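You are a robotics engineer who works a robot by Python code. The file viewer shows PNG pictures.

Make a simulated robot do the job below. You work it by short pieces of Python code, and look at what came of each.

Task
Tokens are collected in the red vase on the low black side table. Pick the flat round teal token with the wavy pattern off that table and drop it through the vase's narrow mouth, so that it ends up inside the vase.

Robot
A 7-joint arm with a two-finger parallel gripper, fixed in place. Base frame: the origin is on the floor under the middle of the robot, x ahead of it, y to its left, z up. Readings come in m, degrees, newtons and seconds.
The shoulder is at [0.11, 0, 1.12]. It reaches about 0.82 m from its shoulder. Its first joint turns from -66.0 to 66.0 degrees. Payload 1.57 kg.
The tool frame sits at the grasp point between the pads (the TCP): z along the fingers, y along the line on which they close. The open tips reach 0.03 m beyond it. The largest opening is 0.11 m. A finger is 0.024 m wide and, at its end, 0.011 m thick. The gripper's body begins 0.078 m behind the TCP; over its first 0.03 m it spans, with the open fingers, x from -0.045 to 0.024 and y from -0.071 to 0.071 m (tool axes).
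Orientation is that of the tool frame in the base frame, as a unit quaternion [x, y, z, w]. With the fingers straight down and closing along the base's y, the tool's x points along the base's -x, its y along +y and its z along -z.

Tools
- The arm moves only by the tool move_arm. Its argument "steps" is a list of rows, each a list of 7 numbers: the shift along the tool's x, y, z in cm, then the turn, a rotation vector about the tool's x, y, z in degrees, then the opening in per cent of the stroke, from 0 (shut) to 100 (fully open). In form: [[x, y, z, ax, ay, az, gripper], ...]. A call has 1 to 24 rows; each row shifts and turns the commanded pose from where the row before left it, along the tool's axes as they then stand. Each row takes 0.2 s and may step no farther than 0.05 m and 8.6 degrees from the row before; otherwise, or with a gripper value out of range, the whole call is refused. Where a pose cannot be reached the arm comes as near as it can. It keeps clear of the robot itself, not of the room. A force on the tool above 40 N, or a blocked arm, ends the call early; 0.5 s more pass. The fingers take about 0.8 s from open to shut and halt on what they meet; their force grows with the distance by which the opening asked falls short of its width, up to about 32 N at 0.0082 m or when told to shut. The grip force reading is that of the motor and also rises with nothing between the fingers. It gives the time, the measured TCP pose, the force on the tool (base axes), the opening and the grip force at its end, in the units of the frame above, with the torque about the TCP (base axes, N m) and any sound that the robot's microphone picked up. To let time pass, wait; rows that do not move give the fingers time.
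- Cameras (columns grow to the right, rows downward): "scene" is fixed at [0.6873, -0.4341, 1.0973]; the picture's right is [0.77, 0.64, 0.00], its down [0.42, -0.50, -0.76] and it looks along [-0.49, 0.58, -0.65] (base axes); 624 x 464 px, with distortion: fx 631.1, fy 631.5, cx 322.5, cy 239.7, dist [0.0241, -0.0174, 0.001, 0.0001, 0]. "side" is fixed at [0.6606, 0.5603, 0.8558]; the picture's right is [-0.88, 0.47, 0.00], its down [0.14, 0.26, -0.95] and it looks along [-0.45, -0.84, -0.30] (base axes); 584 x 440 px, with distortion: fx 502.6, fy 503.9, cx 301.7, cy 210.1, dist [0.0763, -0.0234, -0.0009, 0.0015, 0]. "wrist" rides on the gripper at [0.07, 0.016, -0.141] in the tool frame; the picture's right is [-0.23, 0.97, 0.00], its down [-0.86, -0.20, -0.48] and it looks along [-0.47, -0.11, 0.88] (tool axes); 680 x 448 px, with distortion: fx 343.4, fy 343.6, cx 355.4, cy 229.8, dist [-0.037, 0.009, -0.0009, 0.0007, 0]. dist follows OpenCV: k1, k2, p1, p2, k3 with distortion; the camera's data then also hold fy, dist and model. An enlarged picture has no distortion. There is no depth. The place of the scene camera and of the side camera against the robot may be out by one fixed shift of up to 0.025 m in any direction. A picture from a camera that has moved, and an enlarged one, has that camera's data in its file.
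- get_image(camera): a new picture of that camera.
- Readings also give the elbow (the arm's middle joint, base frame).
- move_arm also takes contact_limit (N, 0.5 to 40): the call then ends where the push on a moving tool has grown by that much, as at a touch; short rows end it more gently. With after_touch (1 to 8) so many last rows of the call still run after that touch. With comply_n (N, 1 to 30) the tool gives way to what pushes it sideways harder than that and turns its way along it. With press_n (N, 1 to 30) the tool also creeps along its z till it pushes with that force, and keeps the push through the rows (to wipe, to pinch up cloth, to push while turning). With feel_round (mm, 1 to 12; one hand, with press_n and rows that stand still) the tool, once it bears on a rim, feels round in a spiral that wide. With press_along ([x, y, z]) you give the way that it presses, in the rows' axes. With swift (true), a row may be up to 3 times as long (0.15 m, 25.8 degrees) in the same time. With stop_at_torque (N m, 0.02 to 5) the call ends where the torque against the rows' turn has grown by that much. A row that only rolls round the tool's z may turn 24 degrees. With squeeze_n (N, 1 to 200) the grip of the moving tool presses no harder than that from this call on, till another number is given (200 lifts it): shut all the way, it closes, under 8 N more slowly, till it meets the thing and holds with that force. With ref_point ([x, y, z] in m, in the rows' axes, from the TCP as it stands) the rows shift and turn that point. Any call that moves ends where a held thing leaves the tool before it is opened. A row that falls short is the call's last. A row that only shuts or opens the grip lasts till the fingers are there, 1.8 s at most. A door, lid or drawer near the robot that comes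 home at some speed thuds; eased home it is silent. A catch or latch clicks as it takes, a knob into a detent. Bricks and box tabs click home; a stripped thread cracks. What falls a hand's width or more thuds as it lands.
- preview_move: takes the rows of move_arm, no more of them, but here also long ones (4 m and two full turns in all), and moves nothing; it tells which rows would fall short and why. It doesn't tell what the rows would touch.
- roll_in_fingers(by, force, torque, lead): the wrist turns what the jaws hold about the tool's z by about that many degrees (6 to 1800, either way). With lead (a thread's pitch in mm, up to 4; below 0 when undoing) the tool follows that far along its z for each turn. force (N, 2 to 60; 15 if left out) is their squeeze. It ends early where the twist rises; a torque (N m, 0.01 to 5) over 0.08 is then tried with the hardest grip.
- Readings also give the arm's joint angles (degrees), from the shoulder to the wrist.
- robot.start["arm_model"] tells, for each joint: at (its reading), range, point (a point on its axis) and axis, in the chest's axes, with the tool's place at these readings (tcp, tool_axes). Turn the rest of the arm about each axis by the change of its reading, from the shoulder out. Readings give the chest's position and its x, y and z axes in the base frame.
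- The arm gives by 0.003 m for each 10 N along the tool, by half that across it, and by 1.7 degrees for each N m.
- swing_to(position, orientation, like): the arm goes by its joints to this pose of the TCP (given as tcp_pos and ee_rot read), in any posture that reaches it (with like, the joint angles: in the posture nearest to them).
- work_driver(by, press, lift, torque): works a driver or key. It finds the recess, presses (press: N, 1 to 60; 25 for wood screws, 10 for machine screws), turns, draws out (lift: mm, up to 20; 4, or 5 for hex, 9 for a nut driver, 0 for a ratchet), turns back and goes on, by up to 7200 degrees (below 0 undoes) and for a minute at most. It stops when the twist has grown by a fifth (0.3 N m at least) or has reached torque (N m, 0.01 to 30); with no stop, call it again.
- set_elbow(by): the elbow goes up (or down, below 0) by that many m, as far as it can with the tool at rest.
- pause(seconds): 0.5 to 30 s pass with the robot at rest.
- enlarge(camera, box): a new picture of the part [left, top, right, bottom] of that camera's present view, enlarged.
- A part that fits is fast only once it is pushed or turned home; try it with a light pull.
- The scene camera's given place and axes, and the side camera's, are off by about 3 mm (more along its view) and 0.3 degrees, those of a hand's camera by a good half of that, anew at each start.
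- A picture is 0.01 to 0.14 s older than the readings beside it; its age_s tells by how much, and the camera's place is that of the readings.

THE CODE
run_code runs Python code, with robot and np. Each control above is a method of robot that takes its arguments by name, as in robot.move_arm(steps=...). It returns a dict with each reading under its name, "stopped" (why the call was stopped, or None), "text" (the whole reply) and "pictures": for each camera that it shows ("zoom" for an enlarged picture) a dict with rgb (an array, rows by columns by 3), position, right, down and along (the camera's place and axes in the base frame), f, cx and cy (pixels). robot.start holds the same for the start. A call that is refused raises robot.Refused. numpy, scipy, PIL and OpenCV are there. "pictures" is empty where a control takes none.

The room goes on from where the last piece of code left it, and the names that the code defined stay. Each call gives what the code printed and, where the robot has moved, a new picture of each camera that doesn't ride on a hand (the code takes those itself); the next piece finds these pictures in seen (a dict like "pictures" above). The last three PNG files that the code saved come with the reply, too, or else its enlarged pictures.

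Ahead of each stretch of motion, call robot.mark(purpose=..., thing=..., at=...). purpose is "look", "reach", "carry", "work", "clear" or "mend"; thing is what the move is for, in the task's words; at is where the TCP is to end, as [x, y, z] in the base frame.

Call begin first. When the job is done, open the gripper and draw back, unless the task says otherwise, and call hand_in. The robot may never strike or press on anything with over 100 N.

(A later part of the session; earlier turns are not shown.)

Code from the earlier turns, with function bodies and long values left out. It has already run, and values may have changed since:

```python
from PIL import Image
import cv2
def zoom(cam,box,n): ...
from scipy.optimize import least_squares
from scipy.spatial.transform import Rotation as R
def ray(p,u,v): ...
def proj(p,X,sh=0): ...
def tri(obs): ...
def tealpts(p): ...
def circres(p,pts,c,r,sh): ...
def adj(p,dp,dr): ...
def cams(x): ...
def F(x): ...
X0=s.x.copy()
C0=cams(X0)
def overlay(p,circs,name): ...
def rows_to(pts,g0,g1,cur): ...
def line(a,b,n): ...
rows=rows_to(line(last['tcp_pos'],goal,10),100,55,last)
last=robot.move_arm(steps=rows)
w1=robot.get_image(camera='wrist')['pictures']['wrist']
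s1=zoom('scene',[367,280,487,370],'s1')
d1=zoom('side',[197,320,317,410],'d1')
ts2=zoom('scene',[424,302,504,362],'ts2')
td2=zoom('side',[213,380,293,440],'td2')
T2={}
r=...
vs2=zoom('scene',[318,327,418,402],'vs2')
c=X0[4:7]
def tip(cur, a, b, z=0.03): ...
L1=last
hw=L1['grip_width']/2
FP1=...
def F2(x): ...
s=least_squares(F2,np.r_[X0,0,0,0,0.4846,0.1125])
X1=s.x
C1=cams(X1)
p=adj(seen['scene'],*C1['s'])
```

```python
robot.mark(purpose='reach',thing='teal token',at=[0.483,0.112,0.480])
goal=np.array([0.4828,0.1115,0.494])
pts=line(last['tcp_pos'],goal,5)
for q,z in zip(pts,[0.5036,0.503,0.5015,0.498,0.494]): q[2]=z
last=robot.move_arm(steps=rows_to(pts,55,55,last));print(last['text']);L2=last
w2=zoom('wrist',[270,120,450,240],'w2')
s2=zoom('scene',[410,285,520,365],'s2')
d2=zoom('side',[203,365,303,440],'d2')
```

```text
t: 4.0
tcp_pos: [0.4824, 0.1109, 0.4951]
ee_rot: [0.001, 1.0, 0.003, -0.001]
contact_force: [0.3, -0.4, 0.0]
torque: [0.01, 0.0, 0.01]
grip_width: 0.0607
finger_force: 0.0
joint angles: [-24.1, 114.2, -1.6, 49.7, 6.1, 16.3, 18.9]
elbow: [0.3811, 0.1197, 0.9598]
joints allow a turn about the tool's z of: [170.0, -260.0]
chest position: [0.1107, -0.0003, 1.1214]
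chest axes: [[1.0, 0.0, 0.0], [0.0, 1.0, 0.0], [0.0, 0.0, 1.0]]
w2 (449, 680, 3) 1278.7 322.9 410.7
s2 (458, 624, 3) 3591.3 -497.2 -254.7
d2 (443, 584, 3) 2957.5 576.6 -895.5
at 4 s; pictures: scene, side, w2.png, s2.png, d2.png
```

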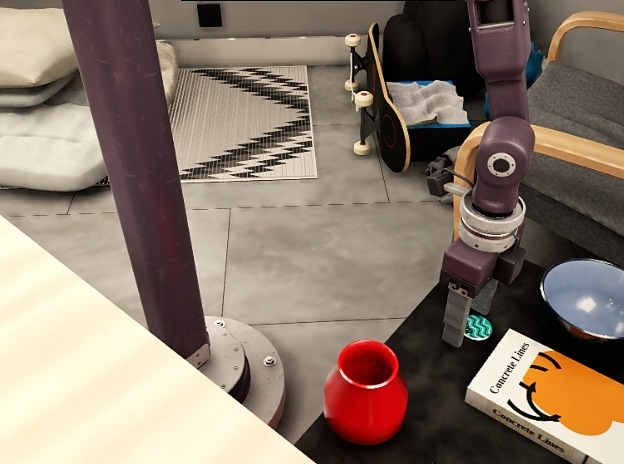

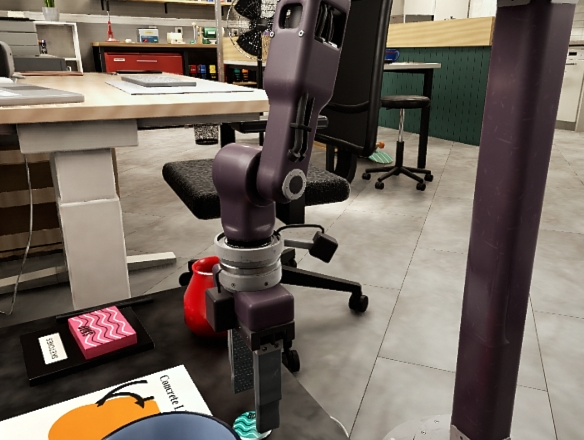

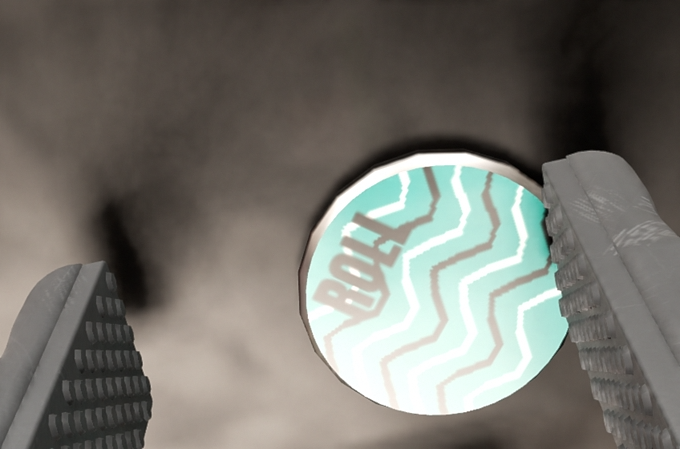

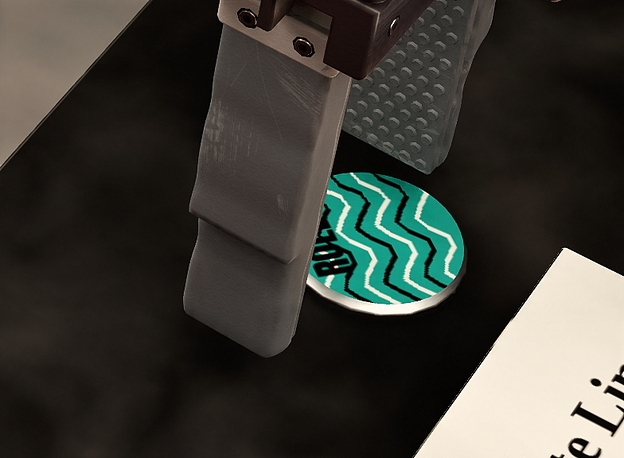

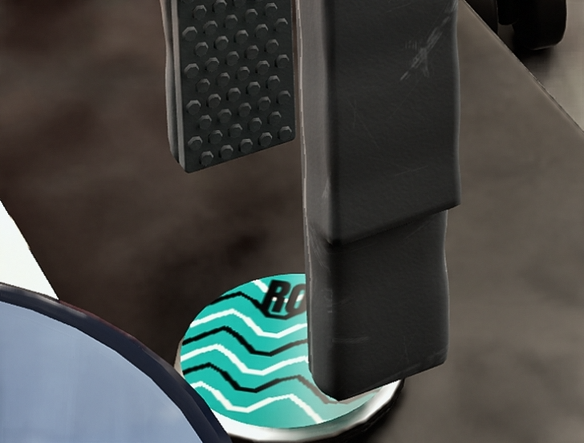

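```python
def fit_tok(p,n,z=None,r=None):
    z=X1[2] if z is None else z;r=X1[3] if r is None else r
    h=tealpts(p);q=adj(p,*C1[n]);c=h.mean(0);d=ray(q,*c);X=q['position']+d*(z-q['position'][2])/d[2]
    s=least_squares(lambda x:circres(q,h,np.r_[x,z],r,0)*np.sqrt(len(h))*1e3,X[:2],loss='cauchy',f_scale=0.3)
    return s.x
print(fit_tok(s2,'s'),fit_tok(w2,'w'))
for i in range(2):
    r_=robot.enlarge(camera='scene',box=[430,280,540,360]);p=r_['pictures']['zoom'];print(r_.get('t'),fit_tok(p,'s'))
    if i==0: last=robot.pause(seconds=1.0);print(last['t'],last['tcp_pos'],last['contact_force'])
Image.fromarray(p['rgb']).save('s3.png')
w3=zoom('wrist',[270,120,450,240],'w3');print(fit_tok(w3,'w'))
```

```text
[0.49103406 0.12645096] [0.49132595 0.12722778]
None [0.49108414 0.12639481]
5.0 [0.4826, 0.1112, 0.495] [0.7, 0.5, 0.1]
None [0.49108407 0.12638606]
w3 (449, 680, 3) 1278.7 322.9 410.7
[0.49057975 0.12668728]
at 5 s; pictures: scene, side, s3.png, w3.png
```

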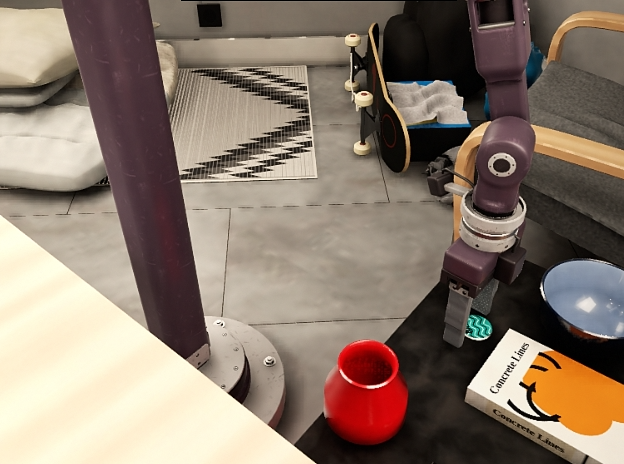

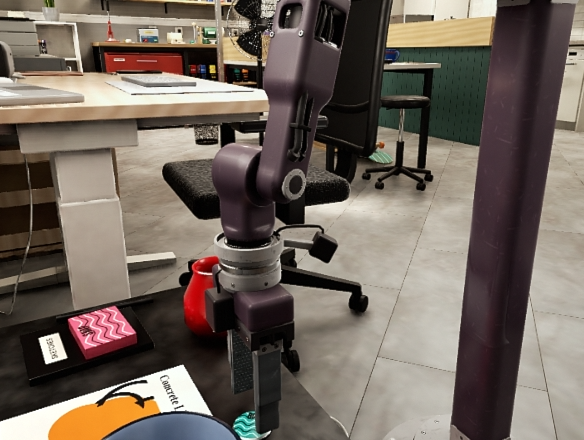

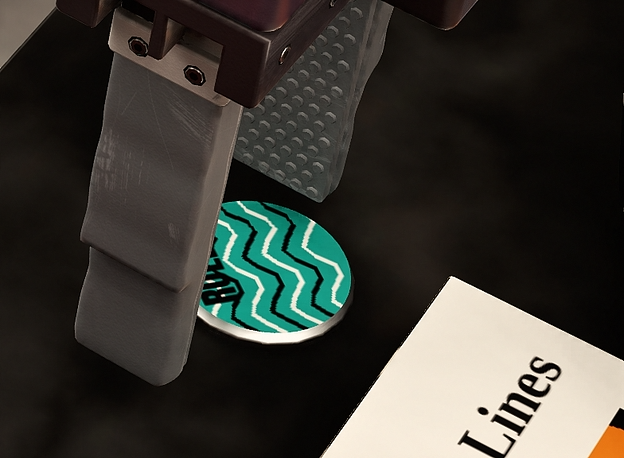

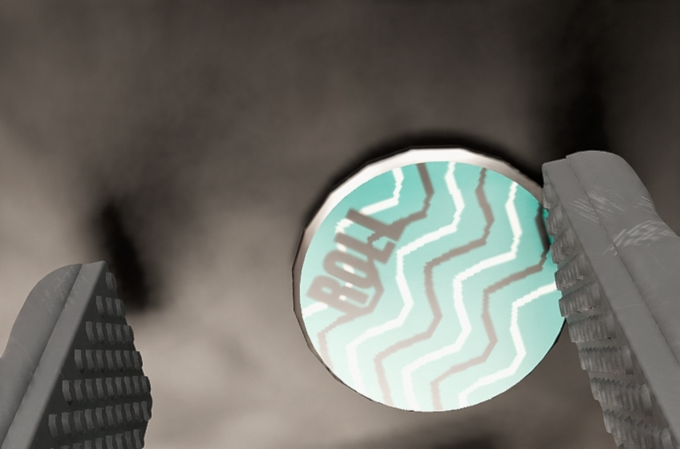

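```python
B={'s':(robot.start['pictures']['scene'],[(541,285),(548,268),(570,260),(600,260),(560,318),(600,337)]),'d':(robot.start['pictures']['side'],[(102,439),(130,421),(170,411),(210,416),(238,437)])}
r=least_squares(lambda x:np.concatenate([circres(adj(B[n][0],*C1[n]),B[n][1],x[:3],x[3],0)*1e3 for n in 'sd']),[0.6,0.22,0.52,0.07]);print('bowl',r.x,r.cost)
q=adj(w3,*C1['w']);hw=last['grip_width']/2
print(proj(q,[tip(last,a,b) for b in(-hw,hw) for a in(-.012,.012)]))
h=tealpts(w3);h=h[h[:,0]<540]
r=least_squares(lambda x:circres(q,h,x,X1[3],0)*1e3,[0.49,0.126,0.454]);print(r.x,r.cost)
for uv,a,b in(((104,261),-.012,-hw),((543,164),-.012,hw)):
    t_=tip(last,a,b);d=ray(q,*uv);print(q['position']+d*(t_[2]-q['position'][2])/d[2]-t_)
```

```text
bowl [0.60520419 0.21104415 0.51997313 0.06996688] 0.8660126150677809
[[ 99.15261735 263.36112315]
 [148.14108025 408.47724458]
 [523.70624879 170.1501156 ]
 [549.00046079 326.129811  ]]
[0.49102414 0.126779   0.4524646 ] 0.027548338237155422
[-0.00018506  0.00077802  0.        ]
[-0.0002583   0.00269976  0.        ]
at 5 s; pictures: none, as the robot has not moved
```

```python
robot.mark(purpose='reach',thing='teal token',at=[0.491,0.126,0.479])
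pts=[[0.4855,0.1165,0.4945],[0.489,0.1225,0.493],[0.4908,0.1255,0.490],[0.491,0.126,0.486],[0.491,0.126,0.483],[0.491,0.126,0.481],[0.491,0.126,0.480],[0.491,0.126,0.479],[0.491,0.126,0.4783]]
last=robot.move_arm(steps=rows_to(pts,55,55,last),contact_limit=2.5);print(last['text']);L3=last
w4=zoom('wrist',[270,120,450,240],'w4');print(fit_tok(w4,'w'))
s4=zoom('scene',[430,285,530,360],'s4');print(fit_tok(s4,'s'))
d4=zoom('side',[203,365,303,440],'d4')
```

```text
t: 7.4
tcp_pos: [0.4923, 0.1264, 0.4797]
ee_rot: [0.001, 1.0, 0.002, 0.0]
contact_force: [0.0, -0.2, 0.4]
torque: [-0.03, 0.0, 0.01]
grip_width: 0.0607
finger_force: 0.1
joint angles: [-21.1, 118.0, 7.8, 43.5, -20.4, 19.4, 36.8]
elbow: [0.3728, 0.1066, 0.9375]
joints allow a turn about the tool's z of: [140.0, -240.0]
chest position: [0.1107, -0.0003, 1.1214]
chest axes: [[1.0, 0.0, 0.0], [0.0, 1.0, 0.0], [0.0, 0.0, 1.0]]
stopped in row 9: the force on the tool changed by as much as was asked; the commanded pose now lies on the row's line, as far along as the tool got
w4 (449, 680, 3) 1278.7 322.9 410.7
[0.49082338 0.12687272]
s4 (458, 624, 3) 3862.8 -649.7 -275.8
[0.49097266 0.12645807]
d4 (443, 584, 3) 2957.5 576.6 -895.5
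at 7 s; pictures: scene, side, w4.png, s4.png, d4.png
```

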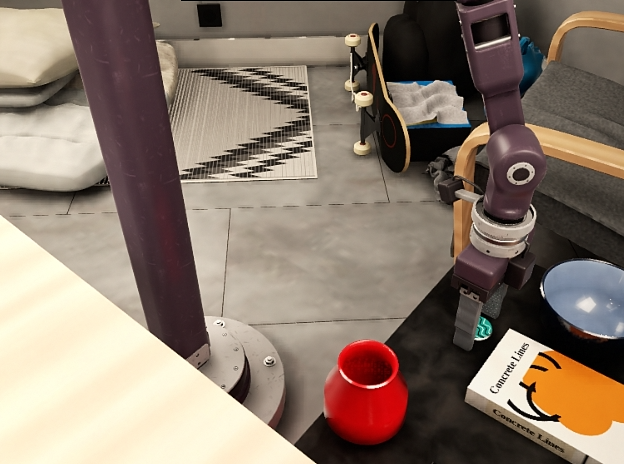

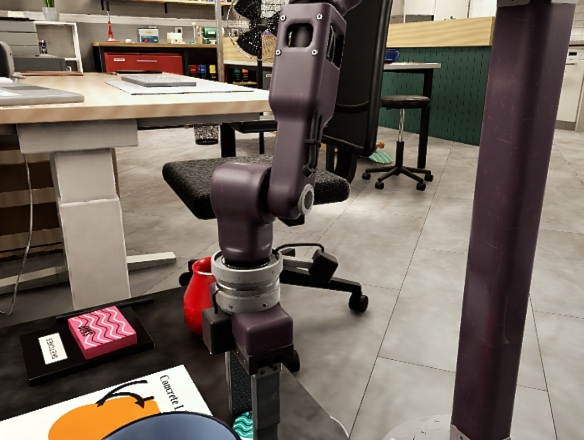

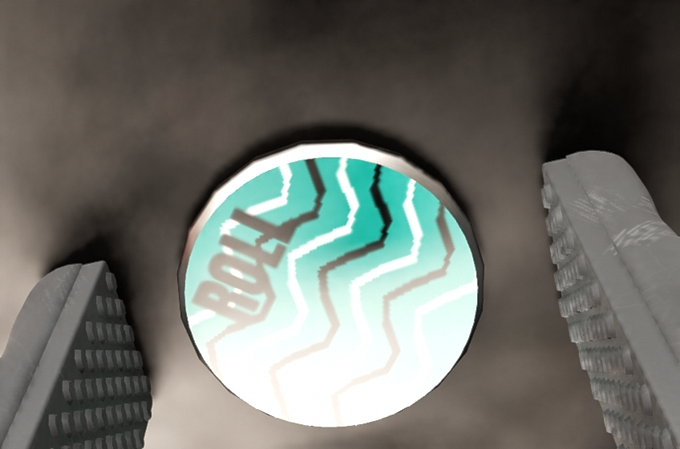

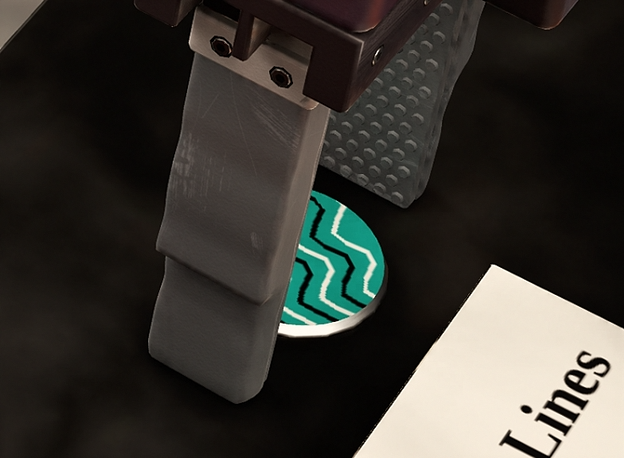

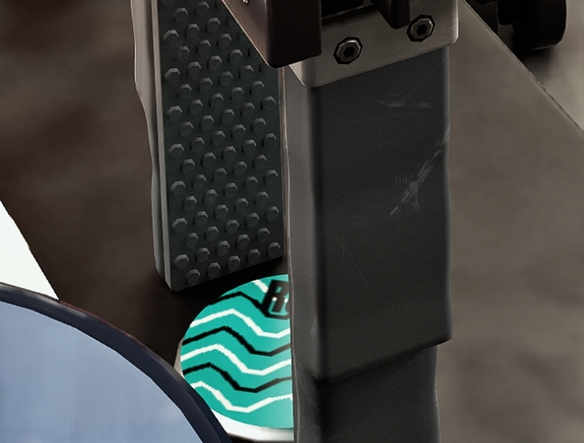

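```python
last=robot.move_arm(steps=[[0,0,0,0,0,0,0]],squeeze_n=12);print(last['text']);L4=last
w5=zoom('wrist',[270,120,450,240],'w5');print(fit_tok(w5,'w'))
s5=zoom('scene',[430,285,530,360],'s5');print(fit_tok(s5,'s'))
d5=zoom('side',[203,365,303,440],'d5')
```

```text
t: 9.6
tcp_pos: [0.4906, 0.1257, 0.4802]
ee_rot: [0.001, 1.0, 0.002, 0.0]
contact_force: [-0.9, -0.4, -0.8]
mean force: [-0.06, 0.07, -0.14]
torque: [0.0, -0.04, 0.0]
grip_width: 0.0428
finger_force: 9.3
joint angles: [-21.2, 117.9, 7.7, 43.8, -20.3, 19.1, 36.9]
elbow: [0.3724, 0.1081, 0.9404]
joints allow a turn about the tool's z of: [140.0, -240.0]
chest position: [0.1107, -0.0003, 1.1214]
chest axes: [[1.0, 0.0, 0.0], [0.0, 1.0, 0.0], [0.0, 0.0, 1.0]]
w5 (449, 680, 3) 1278.7 322.9 410.7
[0.47821141 0.12985643]
s5 (458, 624, 3) 3862.8 -649.7 -275.8
[0.50861381 0.13079365]
d5 (443, 584, 3) 2957.5 576.6 -895.5
at 10 s; pictures: scene, side, w5.png, s5.png, d5.png
```

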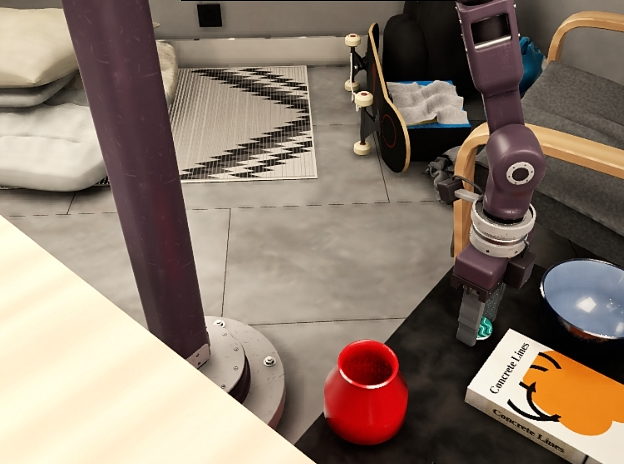

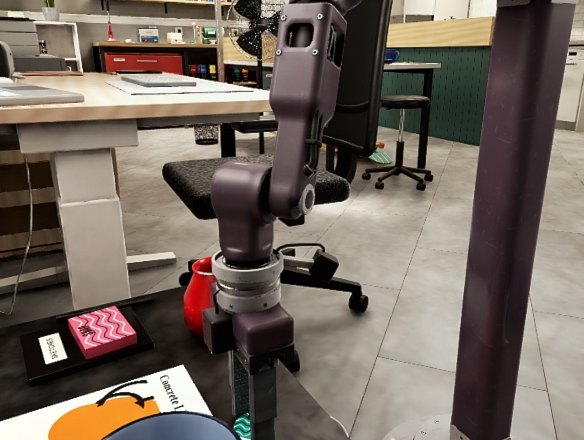

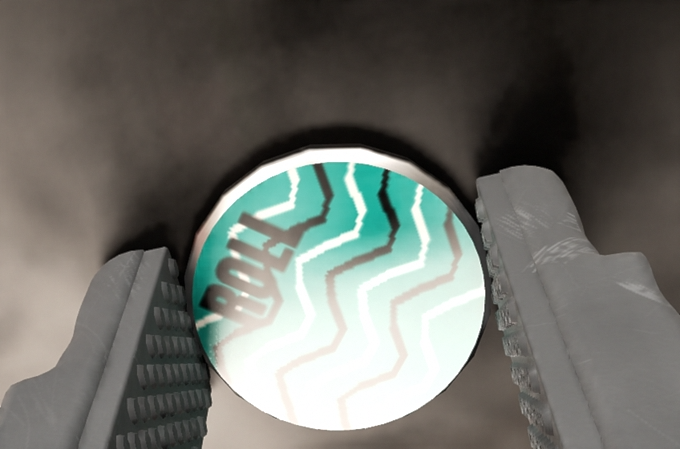

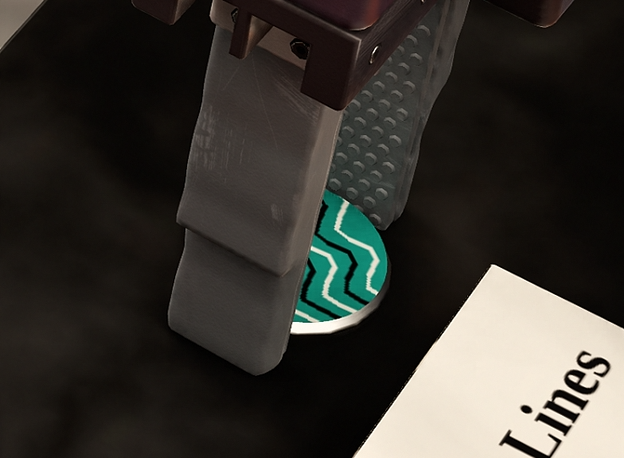

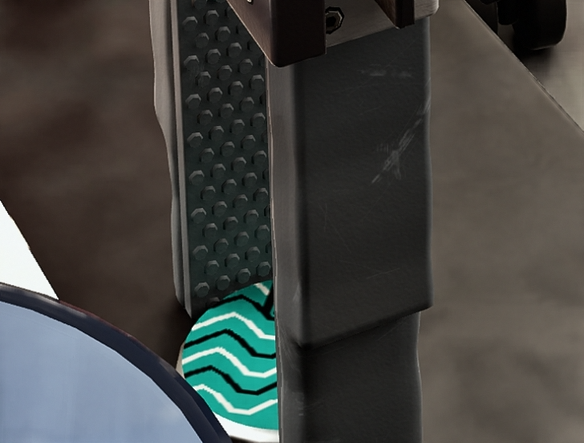

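```python
P0=np.array(last['tcp_pos']);P3=np.array([0.4595,-0.0818,0.600])
P1=np.r_[P0[:2],0.61];P2=np.r_[P3[:2],0.665]
n=15;t=np.arange(1,n+1)/n;t=3*t**2-2*t**3
pts=[(1-k)**3*P0+3*k*(1-k)**2*P1+3*k*k*(1-k)*P2+k**3*P3 for k in t]
rows=rows_to(pts,0,0,last);print(np.round(pts,3),max(np.linalg.norm(r[:3]) for r in rows))
robot.mark(purpose='carry',thing='teal token',at=[0.460,-0.082,0.588])
last=robot.move_arm(steps=rows);print(last['text']);L6=last
w6=zoom('wrist',[260,110,460,245],'w6')
s6=zoom('scene',[308,310,428,400],'s6')
d6=zoom('side',[170,220,260,288],'d6')
```

```text
[[ 0.491  0.126  0.485]
 [ 0.49   0.124  0.499]
 [ 0.49   0.119  0.518]
 [ 0.488  0.109  0.541]
 [ 0.485  0.091  0.565]
 [ 0.482  0.067  0.587]
 [ 0.477  0.037  0.606]
 [ 0.473  0.006  0.619]
 [ 0.468 -0.023  0.626]
 [ 0.465 -0.047  0.627]
 [ 0.462 -0.065  0.623]
 [ 0.46  -0.076  0.616]
 [ 0.46  -0.08   0.609]
 [ 0.46  -0.082  0.602]
 [ 0.46  -0.082  0.6  ]] 3.4811465785356486
t: 13.3
tcp_pos: [0.4599, -0.0807, 0.6003]
ee_rot: [0.0, 1.0, -0.002, 0.002]
contact_force: [0.5, -0.5, -0.1]
torque: [0.03, 0.0, -0.02]
grip_width: 0.0428
finger_force: 9.9
joint angles: [4.1, 91.9, -2.5, 94.0, -21.6, -6.4, 17.5]
elbow: [0.4422, -0.0226, 1.0809]
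joints allow a turn about the tool's z of: [240.0, -260.0]
chest position: [0.1107, -0.0003, 1.1214]
chest axes: [[1.0, 0.0, 0.0], [0.0, 1.0, 0.0], [0.0, 0.0, 1.0]]
w6 (449, 680, 3) 1135.6 324.8 398.4
s6 (458, 624, 3) 3226.7 79.7 -358.9
d6 (443, 584, 3) 3277.3 855.4 -63.7
at 13 s; pictures: scene, side, w6.png, s6.png, d6.png
```

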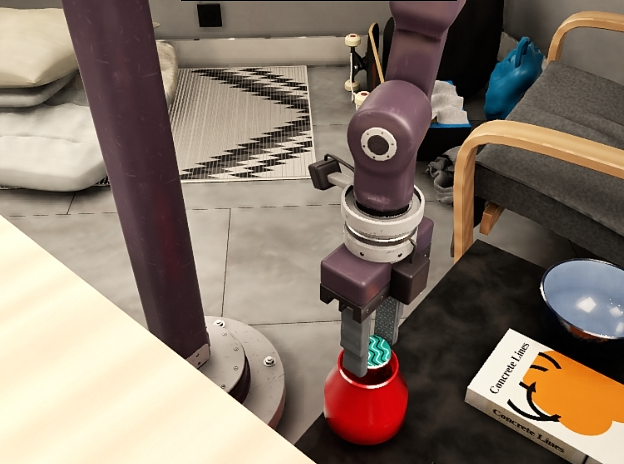

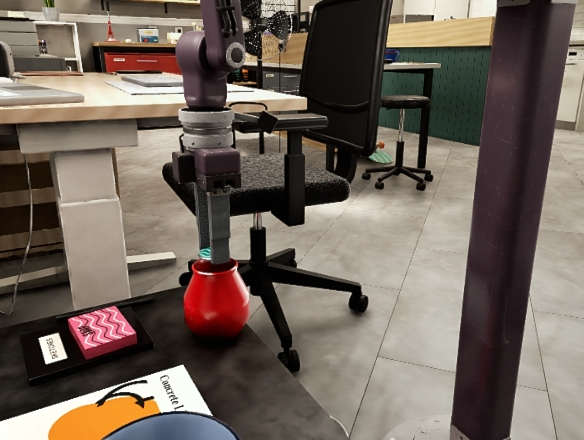

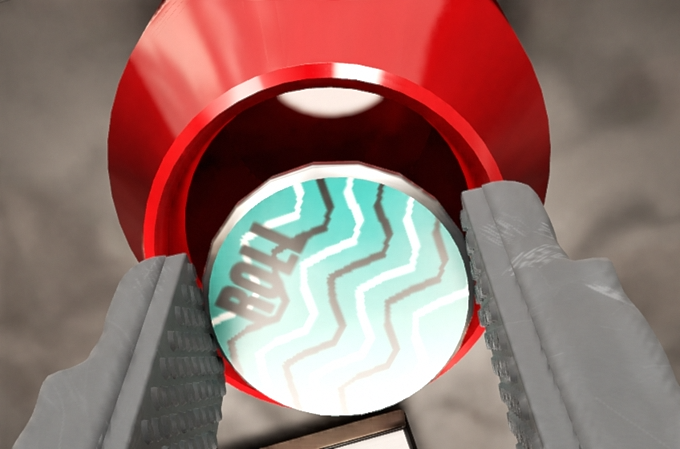

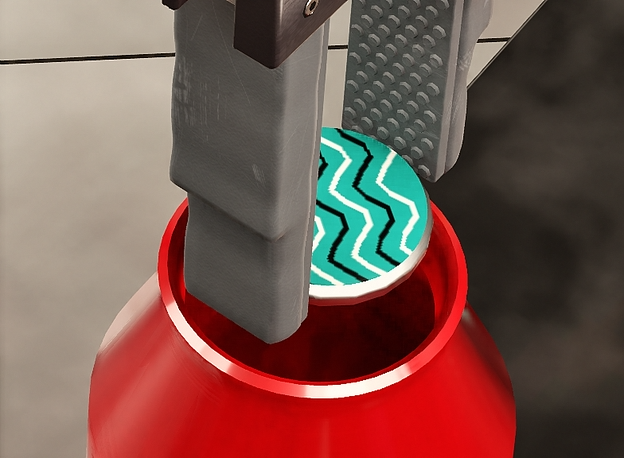

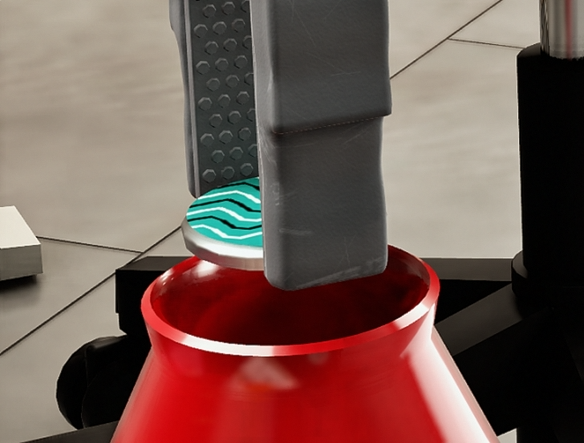

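```python
TK={'s':(s6,[(322,127),(360,133),(395,153),(418,180),(428,212),(420,245),(398,268),(365,282),(330,286)]),
'd':(d6,[(186,219),(193,203),(215,189),(255,178),(195,232),(222,243),(260,247)]),
'w':(w6,[(209,290),(222,243),(260,200),(335,177),(400,191),(450,235),(469,290),(455,345),(410,395),(340,416),(270,398),(225,352)])}
RM={'s':(s6,[(158,270),(167,228),(185,201),(432,201),(458,238),(468,280),(450,335),(400,380),(325,398),(250,387),(190,345)]),
'd':(d6,[(141,305),(155,279),(190,258),(440,286),(420,260),(390,246)]),
'w':(w6,[(143,245),(153,180),(195,118),(260,75),(330,62),(400,76),(460,115),(500,170)])}
out={}
for nm,D,z,r0 in(('tok',TK,0.574,X1[3]),('rim',RM,0.5545,0.032)):
    r=least_squares(lambda x:np.concatenate([circres(adj(D[n][0],*C1[n]),D[n][1],x[:3],x[3],0)*1e3 for n in 'sdw']),[0.46,-0.08,z,r0]);print(nm,r.x,r.cost);out[nm]=r.x
    for n in 'sdw':
        rr=least_squares(lambda x:circres(adj(D[n][0],*C1[n]),D[n][1],np.r_[x,r.x[2]],r.x[3],0)*1e3,[0.46,-0.08]);print('  ',n,rr.x)
for n in 'sw':
    overlay(adj(TK[n][0],*C1[n]),[(out['tok'][:3],out['tok'][3],(0,0,255)),(out['rim'][:3],out['rim'][3],(0,255,0)),(np.r_[out['tok'][:2],out['rim'][2]],0.0215,(255,255,0))],'o'+n+'.png')
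```

```text
tok [ 0.46030691 -0.07953717  0.57446921  0.02089037] 0.8310973516598877
   s [ 0.46090867 -0.07991825]
   d [ 0.46053262 -0.08012875]
   w [ 0.45931771 -0.07851809]
rim [ 0.45961184 -0.08055922  0.55397303  0.03260903] 0.8039091482094215
   s [ 0.45987591 -0.08086059]
   d [ 0.46001329 -0.08115406]
   w [ 0.45874625 -0.07988231]
at 13 s; pictures: os.png, ow.png
```

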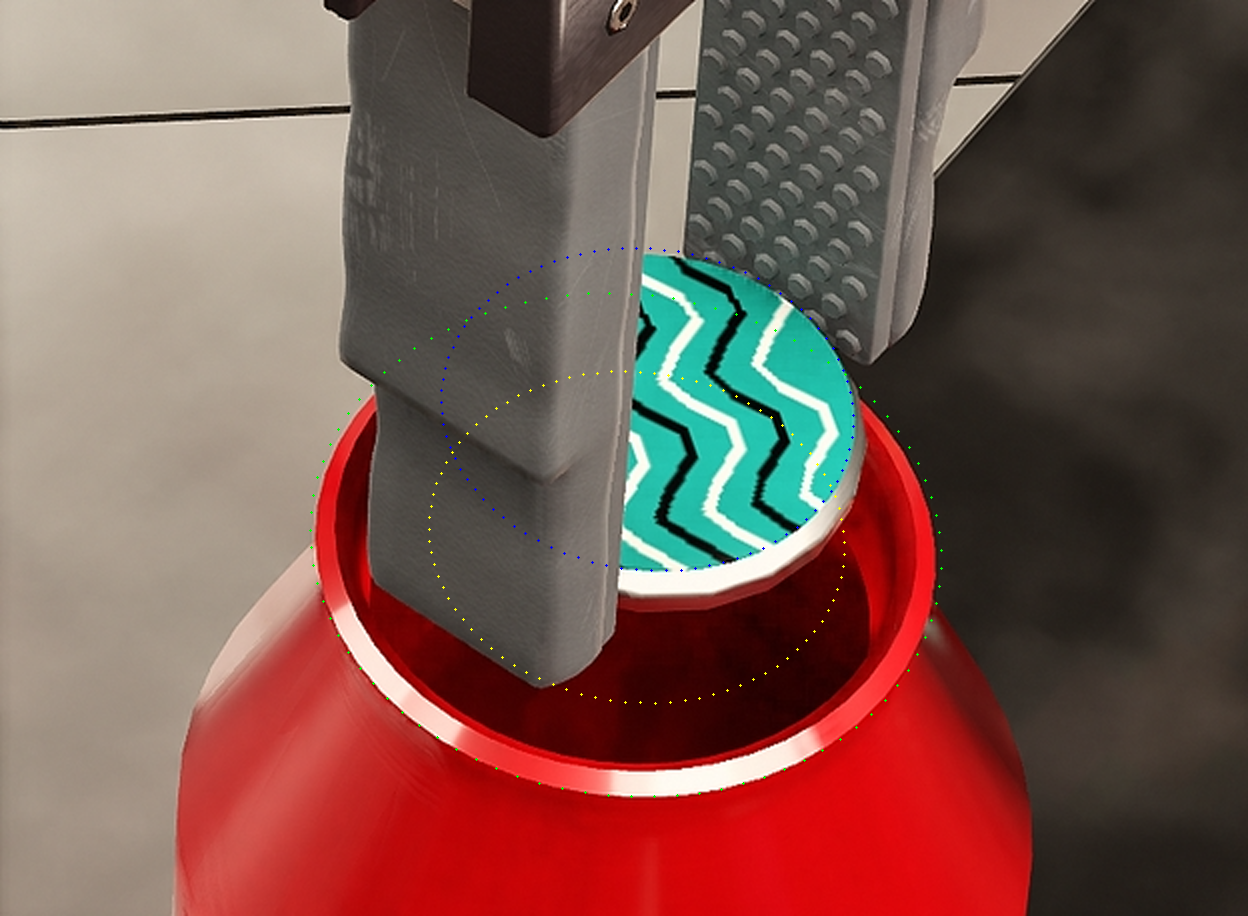

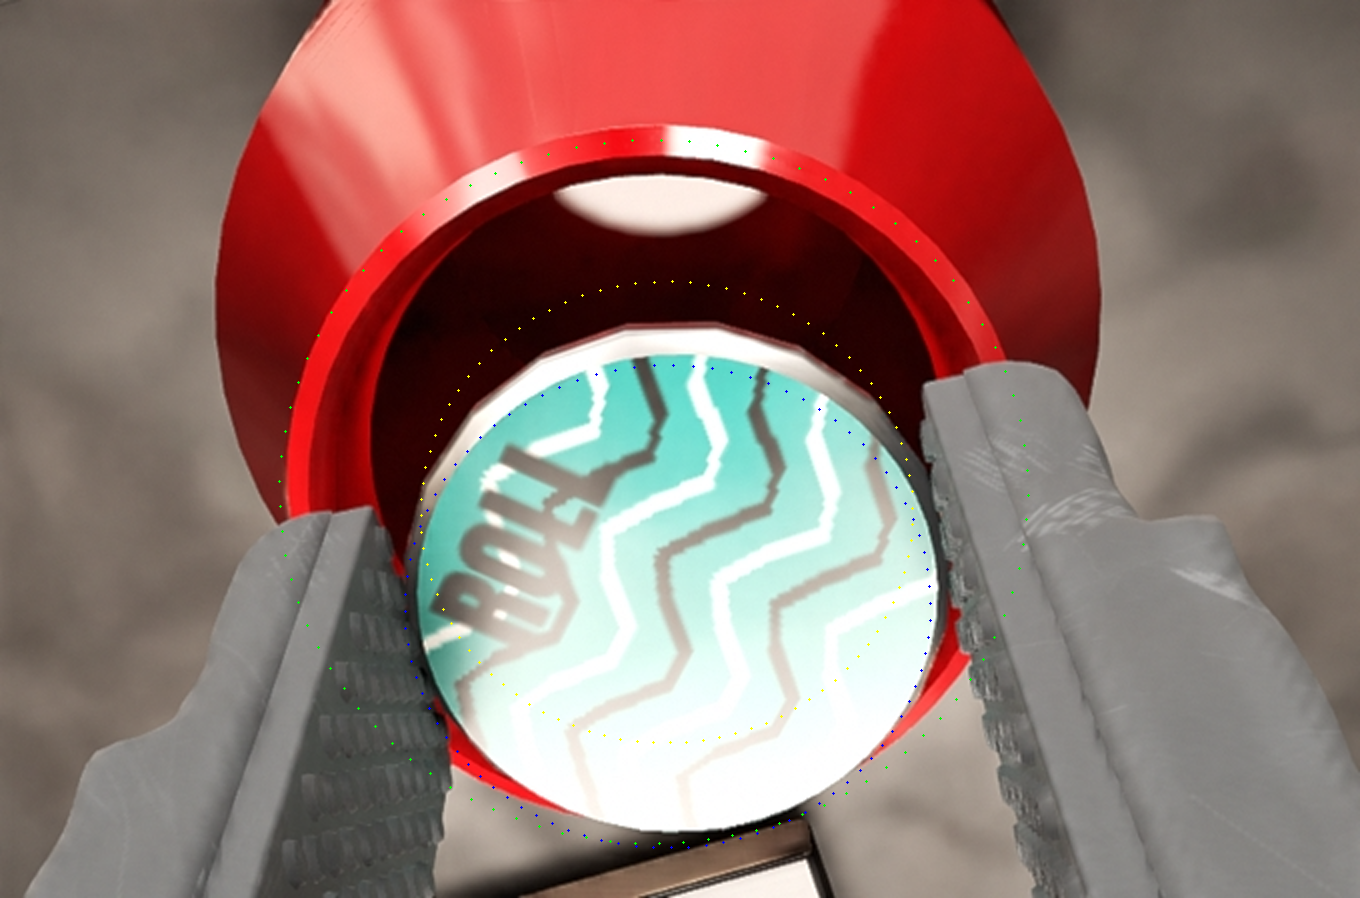

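```python
goal=np.array(last['tcp_pos'])+[-0.0007,-0.001,-0.0115]
robot.mark(purpose='carry',thing='teal token',at=[float(v) for v in goal])
last=robot.move_arm(steps=rows_to(line(last['tcp_pos'],goal,3),0,0,last));print(last['text'])
w7=zoom('wrist',[260,110,460,245],'w7')
err=np.array(last['tcp_pos'])-goal;print(err)
if last['stopped'] is None and np.linalg.norm(err[:2])<0.002 and last['grip_width']>0.04:
    robot.mark(purpose='clear',thing='teal token',at=[float(v) for v in goal])
    last=robot.move_arm(steps=[[0,0,0,0,0,0,58]]);print(last['text'])
    w8=zoom('wrist',[260,110,460,245],'w8')
    s8=zoom('scene',[308,310,428,400],'s8')
```

```text
t: 14.9
tcp_pos: [0.4594, -0.0813, 0.5896]
ee_rot: [0.0, 1.0, -0.002, 0.002]
contact_force: [-0.2, 1.3, 0.3]
torque: [0.02, -0.02, -0.01]
grip_width: 0.0428
finger_force: 10.0
joint angles: [4.3, 93.9, -2.4, 91.8, -21.8, -6.2, 17.6]
elbow: [0.4433, -0.0256, 1.0712]
joints allow a turn about the tool's z of: [240.0, -260.0]
chest position: [0.1107, -0.0003, 1.1214]
chest axes: [[1.0, 0.0, 0.0], [0.0, 1.0, 0.0], [0.0, 0.0, 1.0]]
w7 (449, 680, 3) 1135.6 324.8 398.4
[0.0002 0.0004 0.0008]
t: 15.6
tcp_pos: [0.4593, -0.0813, 0.5896]
ee_rot: [0.0, 1.0, -0.002, 0.002]
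contact_force: [-0.7, -0.1, -1.0]
mean force: [0.0, 0.05, 0.17]
torque: [0.01, 0.0, -0.01]
grip_width: 0.0633
finger_force: 0.1
joint angles: [4.3, 93.9, -2.4, 91.8, -21.8, -6.2, 17.6]
elbow: [0.4433, -0.0256, 1.0712]
joints allow a turn about the tool's z of: [240.0, -260.0]
chest position: [0.1107, -0.0003, 1.1214]
chest axes: [[1.0, 0.0, 0.0], [0.0, 1.0, 0.0], [0.0, 0.0, 1.0]]
heard: thud
w8 (449, 680, 3) 1135.6 324.8 398.4
s8 (458, 624, 3) 3226.7 79.7 -358.9
at 16 s; pictures: scene, side, w7.png, w8.png, s8.png
```

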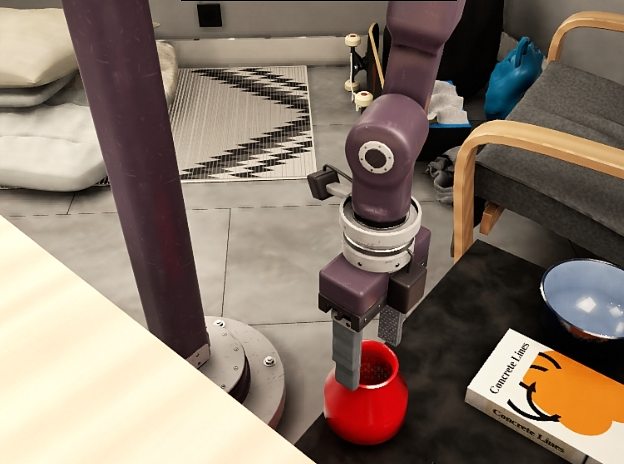

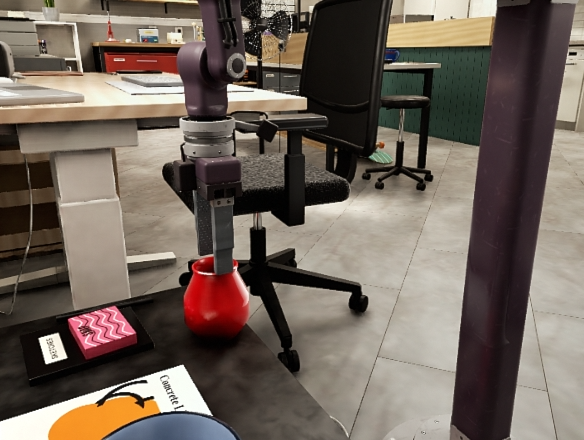

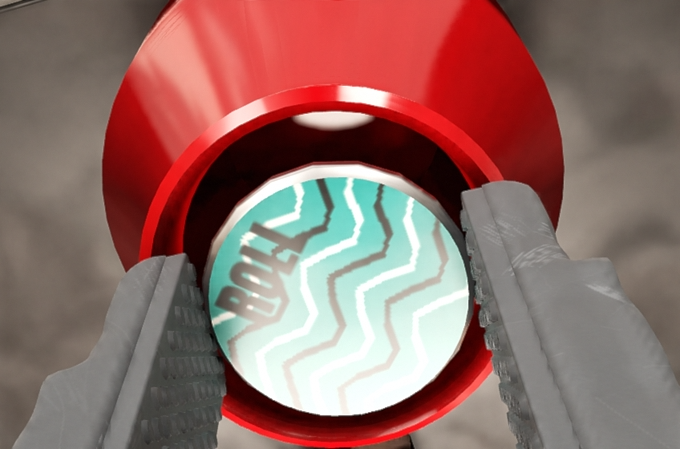

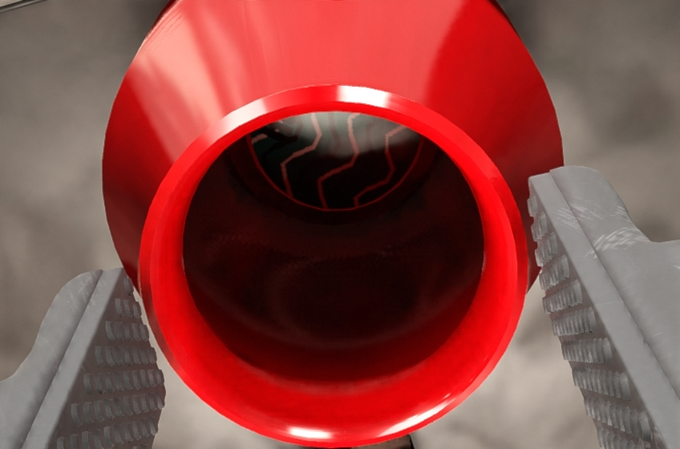

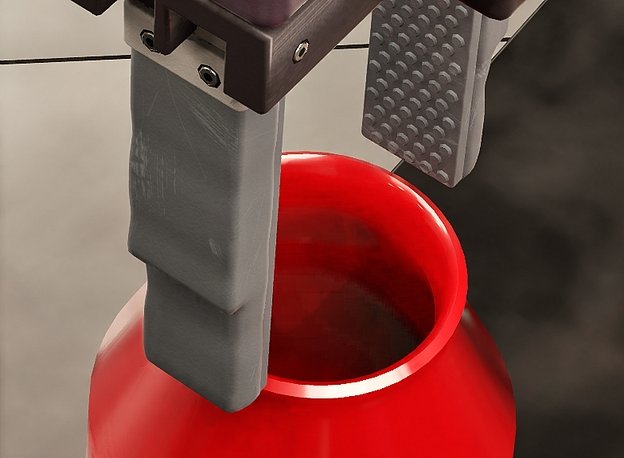

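```python
goal=np.array(last['tcp_pos'])+[0,0,0.14]
robot.mark(purpose='clear',thing='red vase',at=[float(v) for v in goal])
last=robot.move_arm(steps=rows_to(line(last['tcp_pos'],goal,7),58,100,last));print(last['text'])
w9=robot.get_image(camera='wrist')['pictures']['wrist'];Image.fromarray(w9['rgb']).save('w9.png')
u,v=proj(w9,X1[4:7])[0]
w10=zoom('wrist',[int(u-66),int(v-50),int(u+66),int(v+40)],'w10')
```

```text
t: 17.6
tcp_pos: [0.4597, -0.083, 0.7305]
ee_rot: [0.001, 1.0, 0.003, 0.001]
contact_force: [0.3, -0.4, -0.2]
torque: [0.05, 0.01, 0.0]
grip_width: 0.1095
finger_force: 0.1
joint angles: [6.0, 69.7, -0.8, 113.2, -20.4, -3.1, 14.3]
elbow: [0.4346, -0.035, 1.2143]
joints allow a turn about the tool's z of: [240.0, -250.0]
chest position: [0.1107, -0.0003, 1.1214]
chest axes: [[1.0, 0.0, 0.0], [0.0, 1.0, 0.0], [0.0, 0.0, 1.0]]
w10 (449, 680, 3) 1696.2 337.3 729.7
at 18 s; pictures: scene, side, w9.png, w10.png
```

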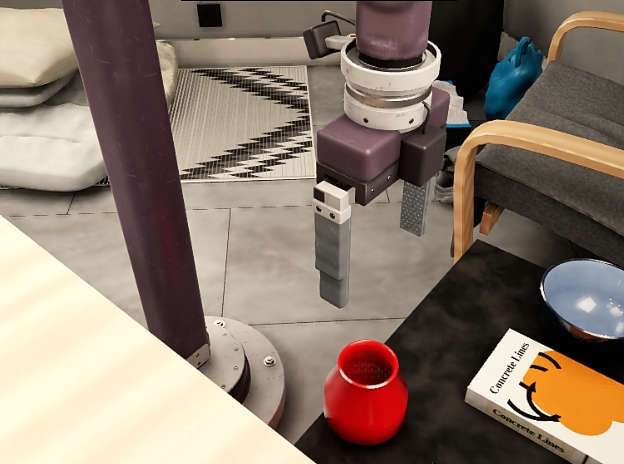

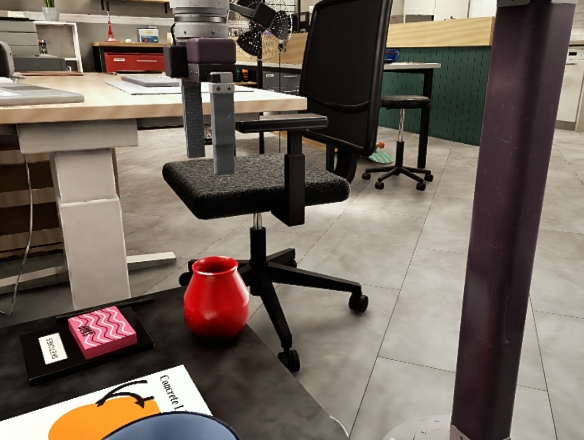

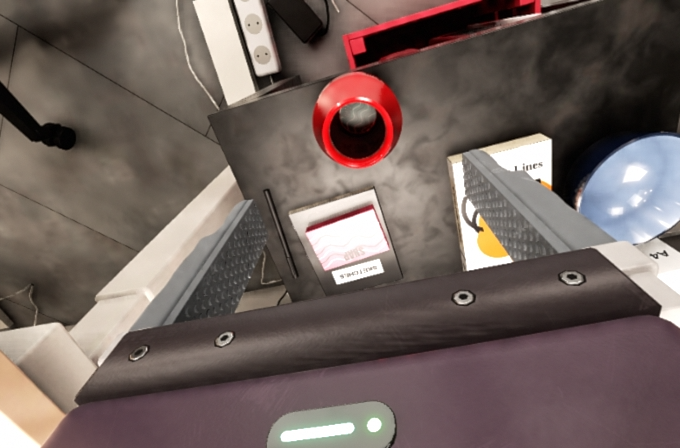

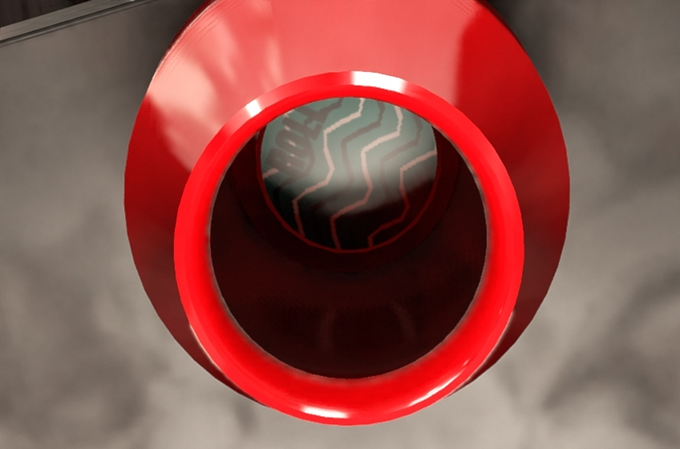

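Request:
hand_in()

```text
Handed in.
```

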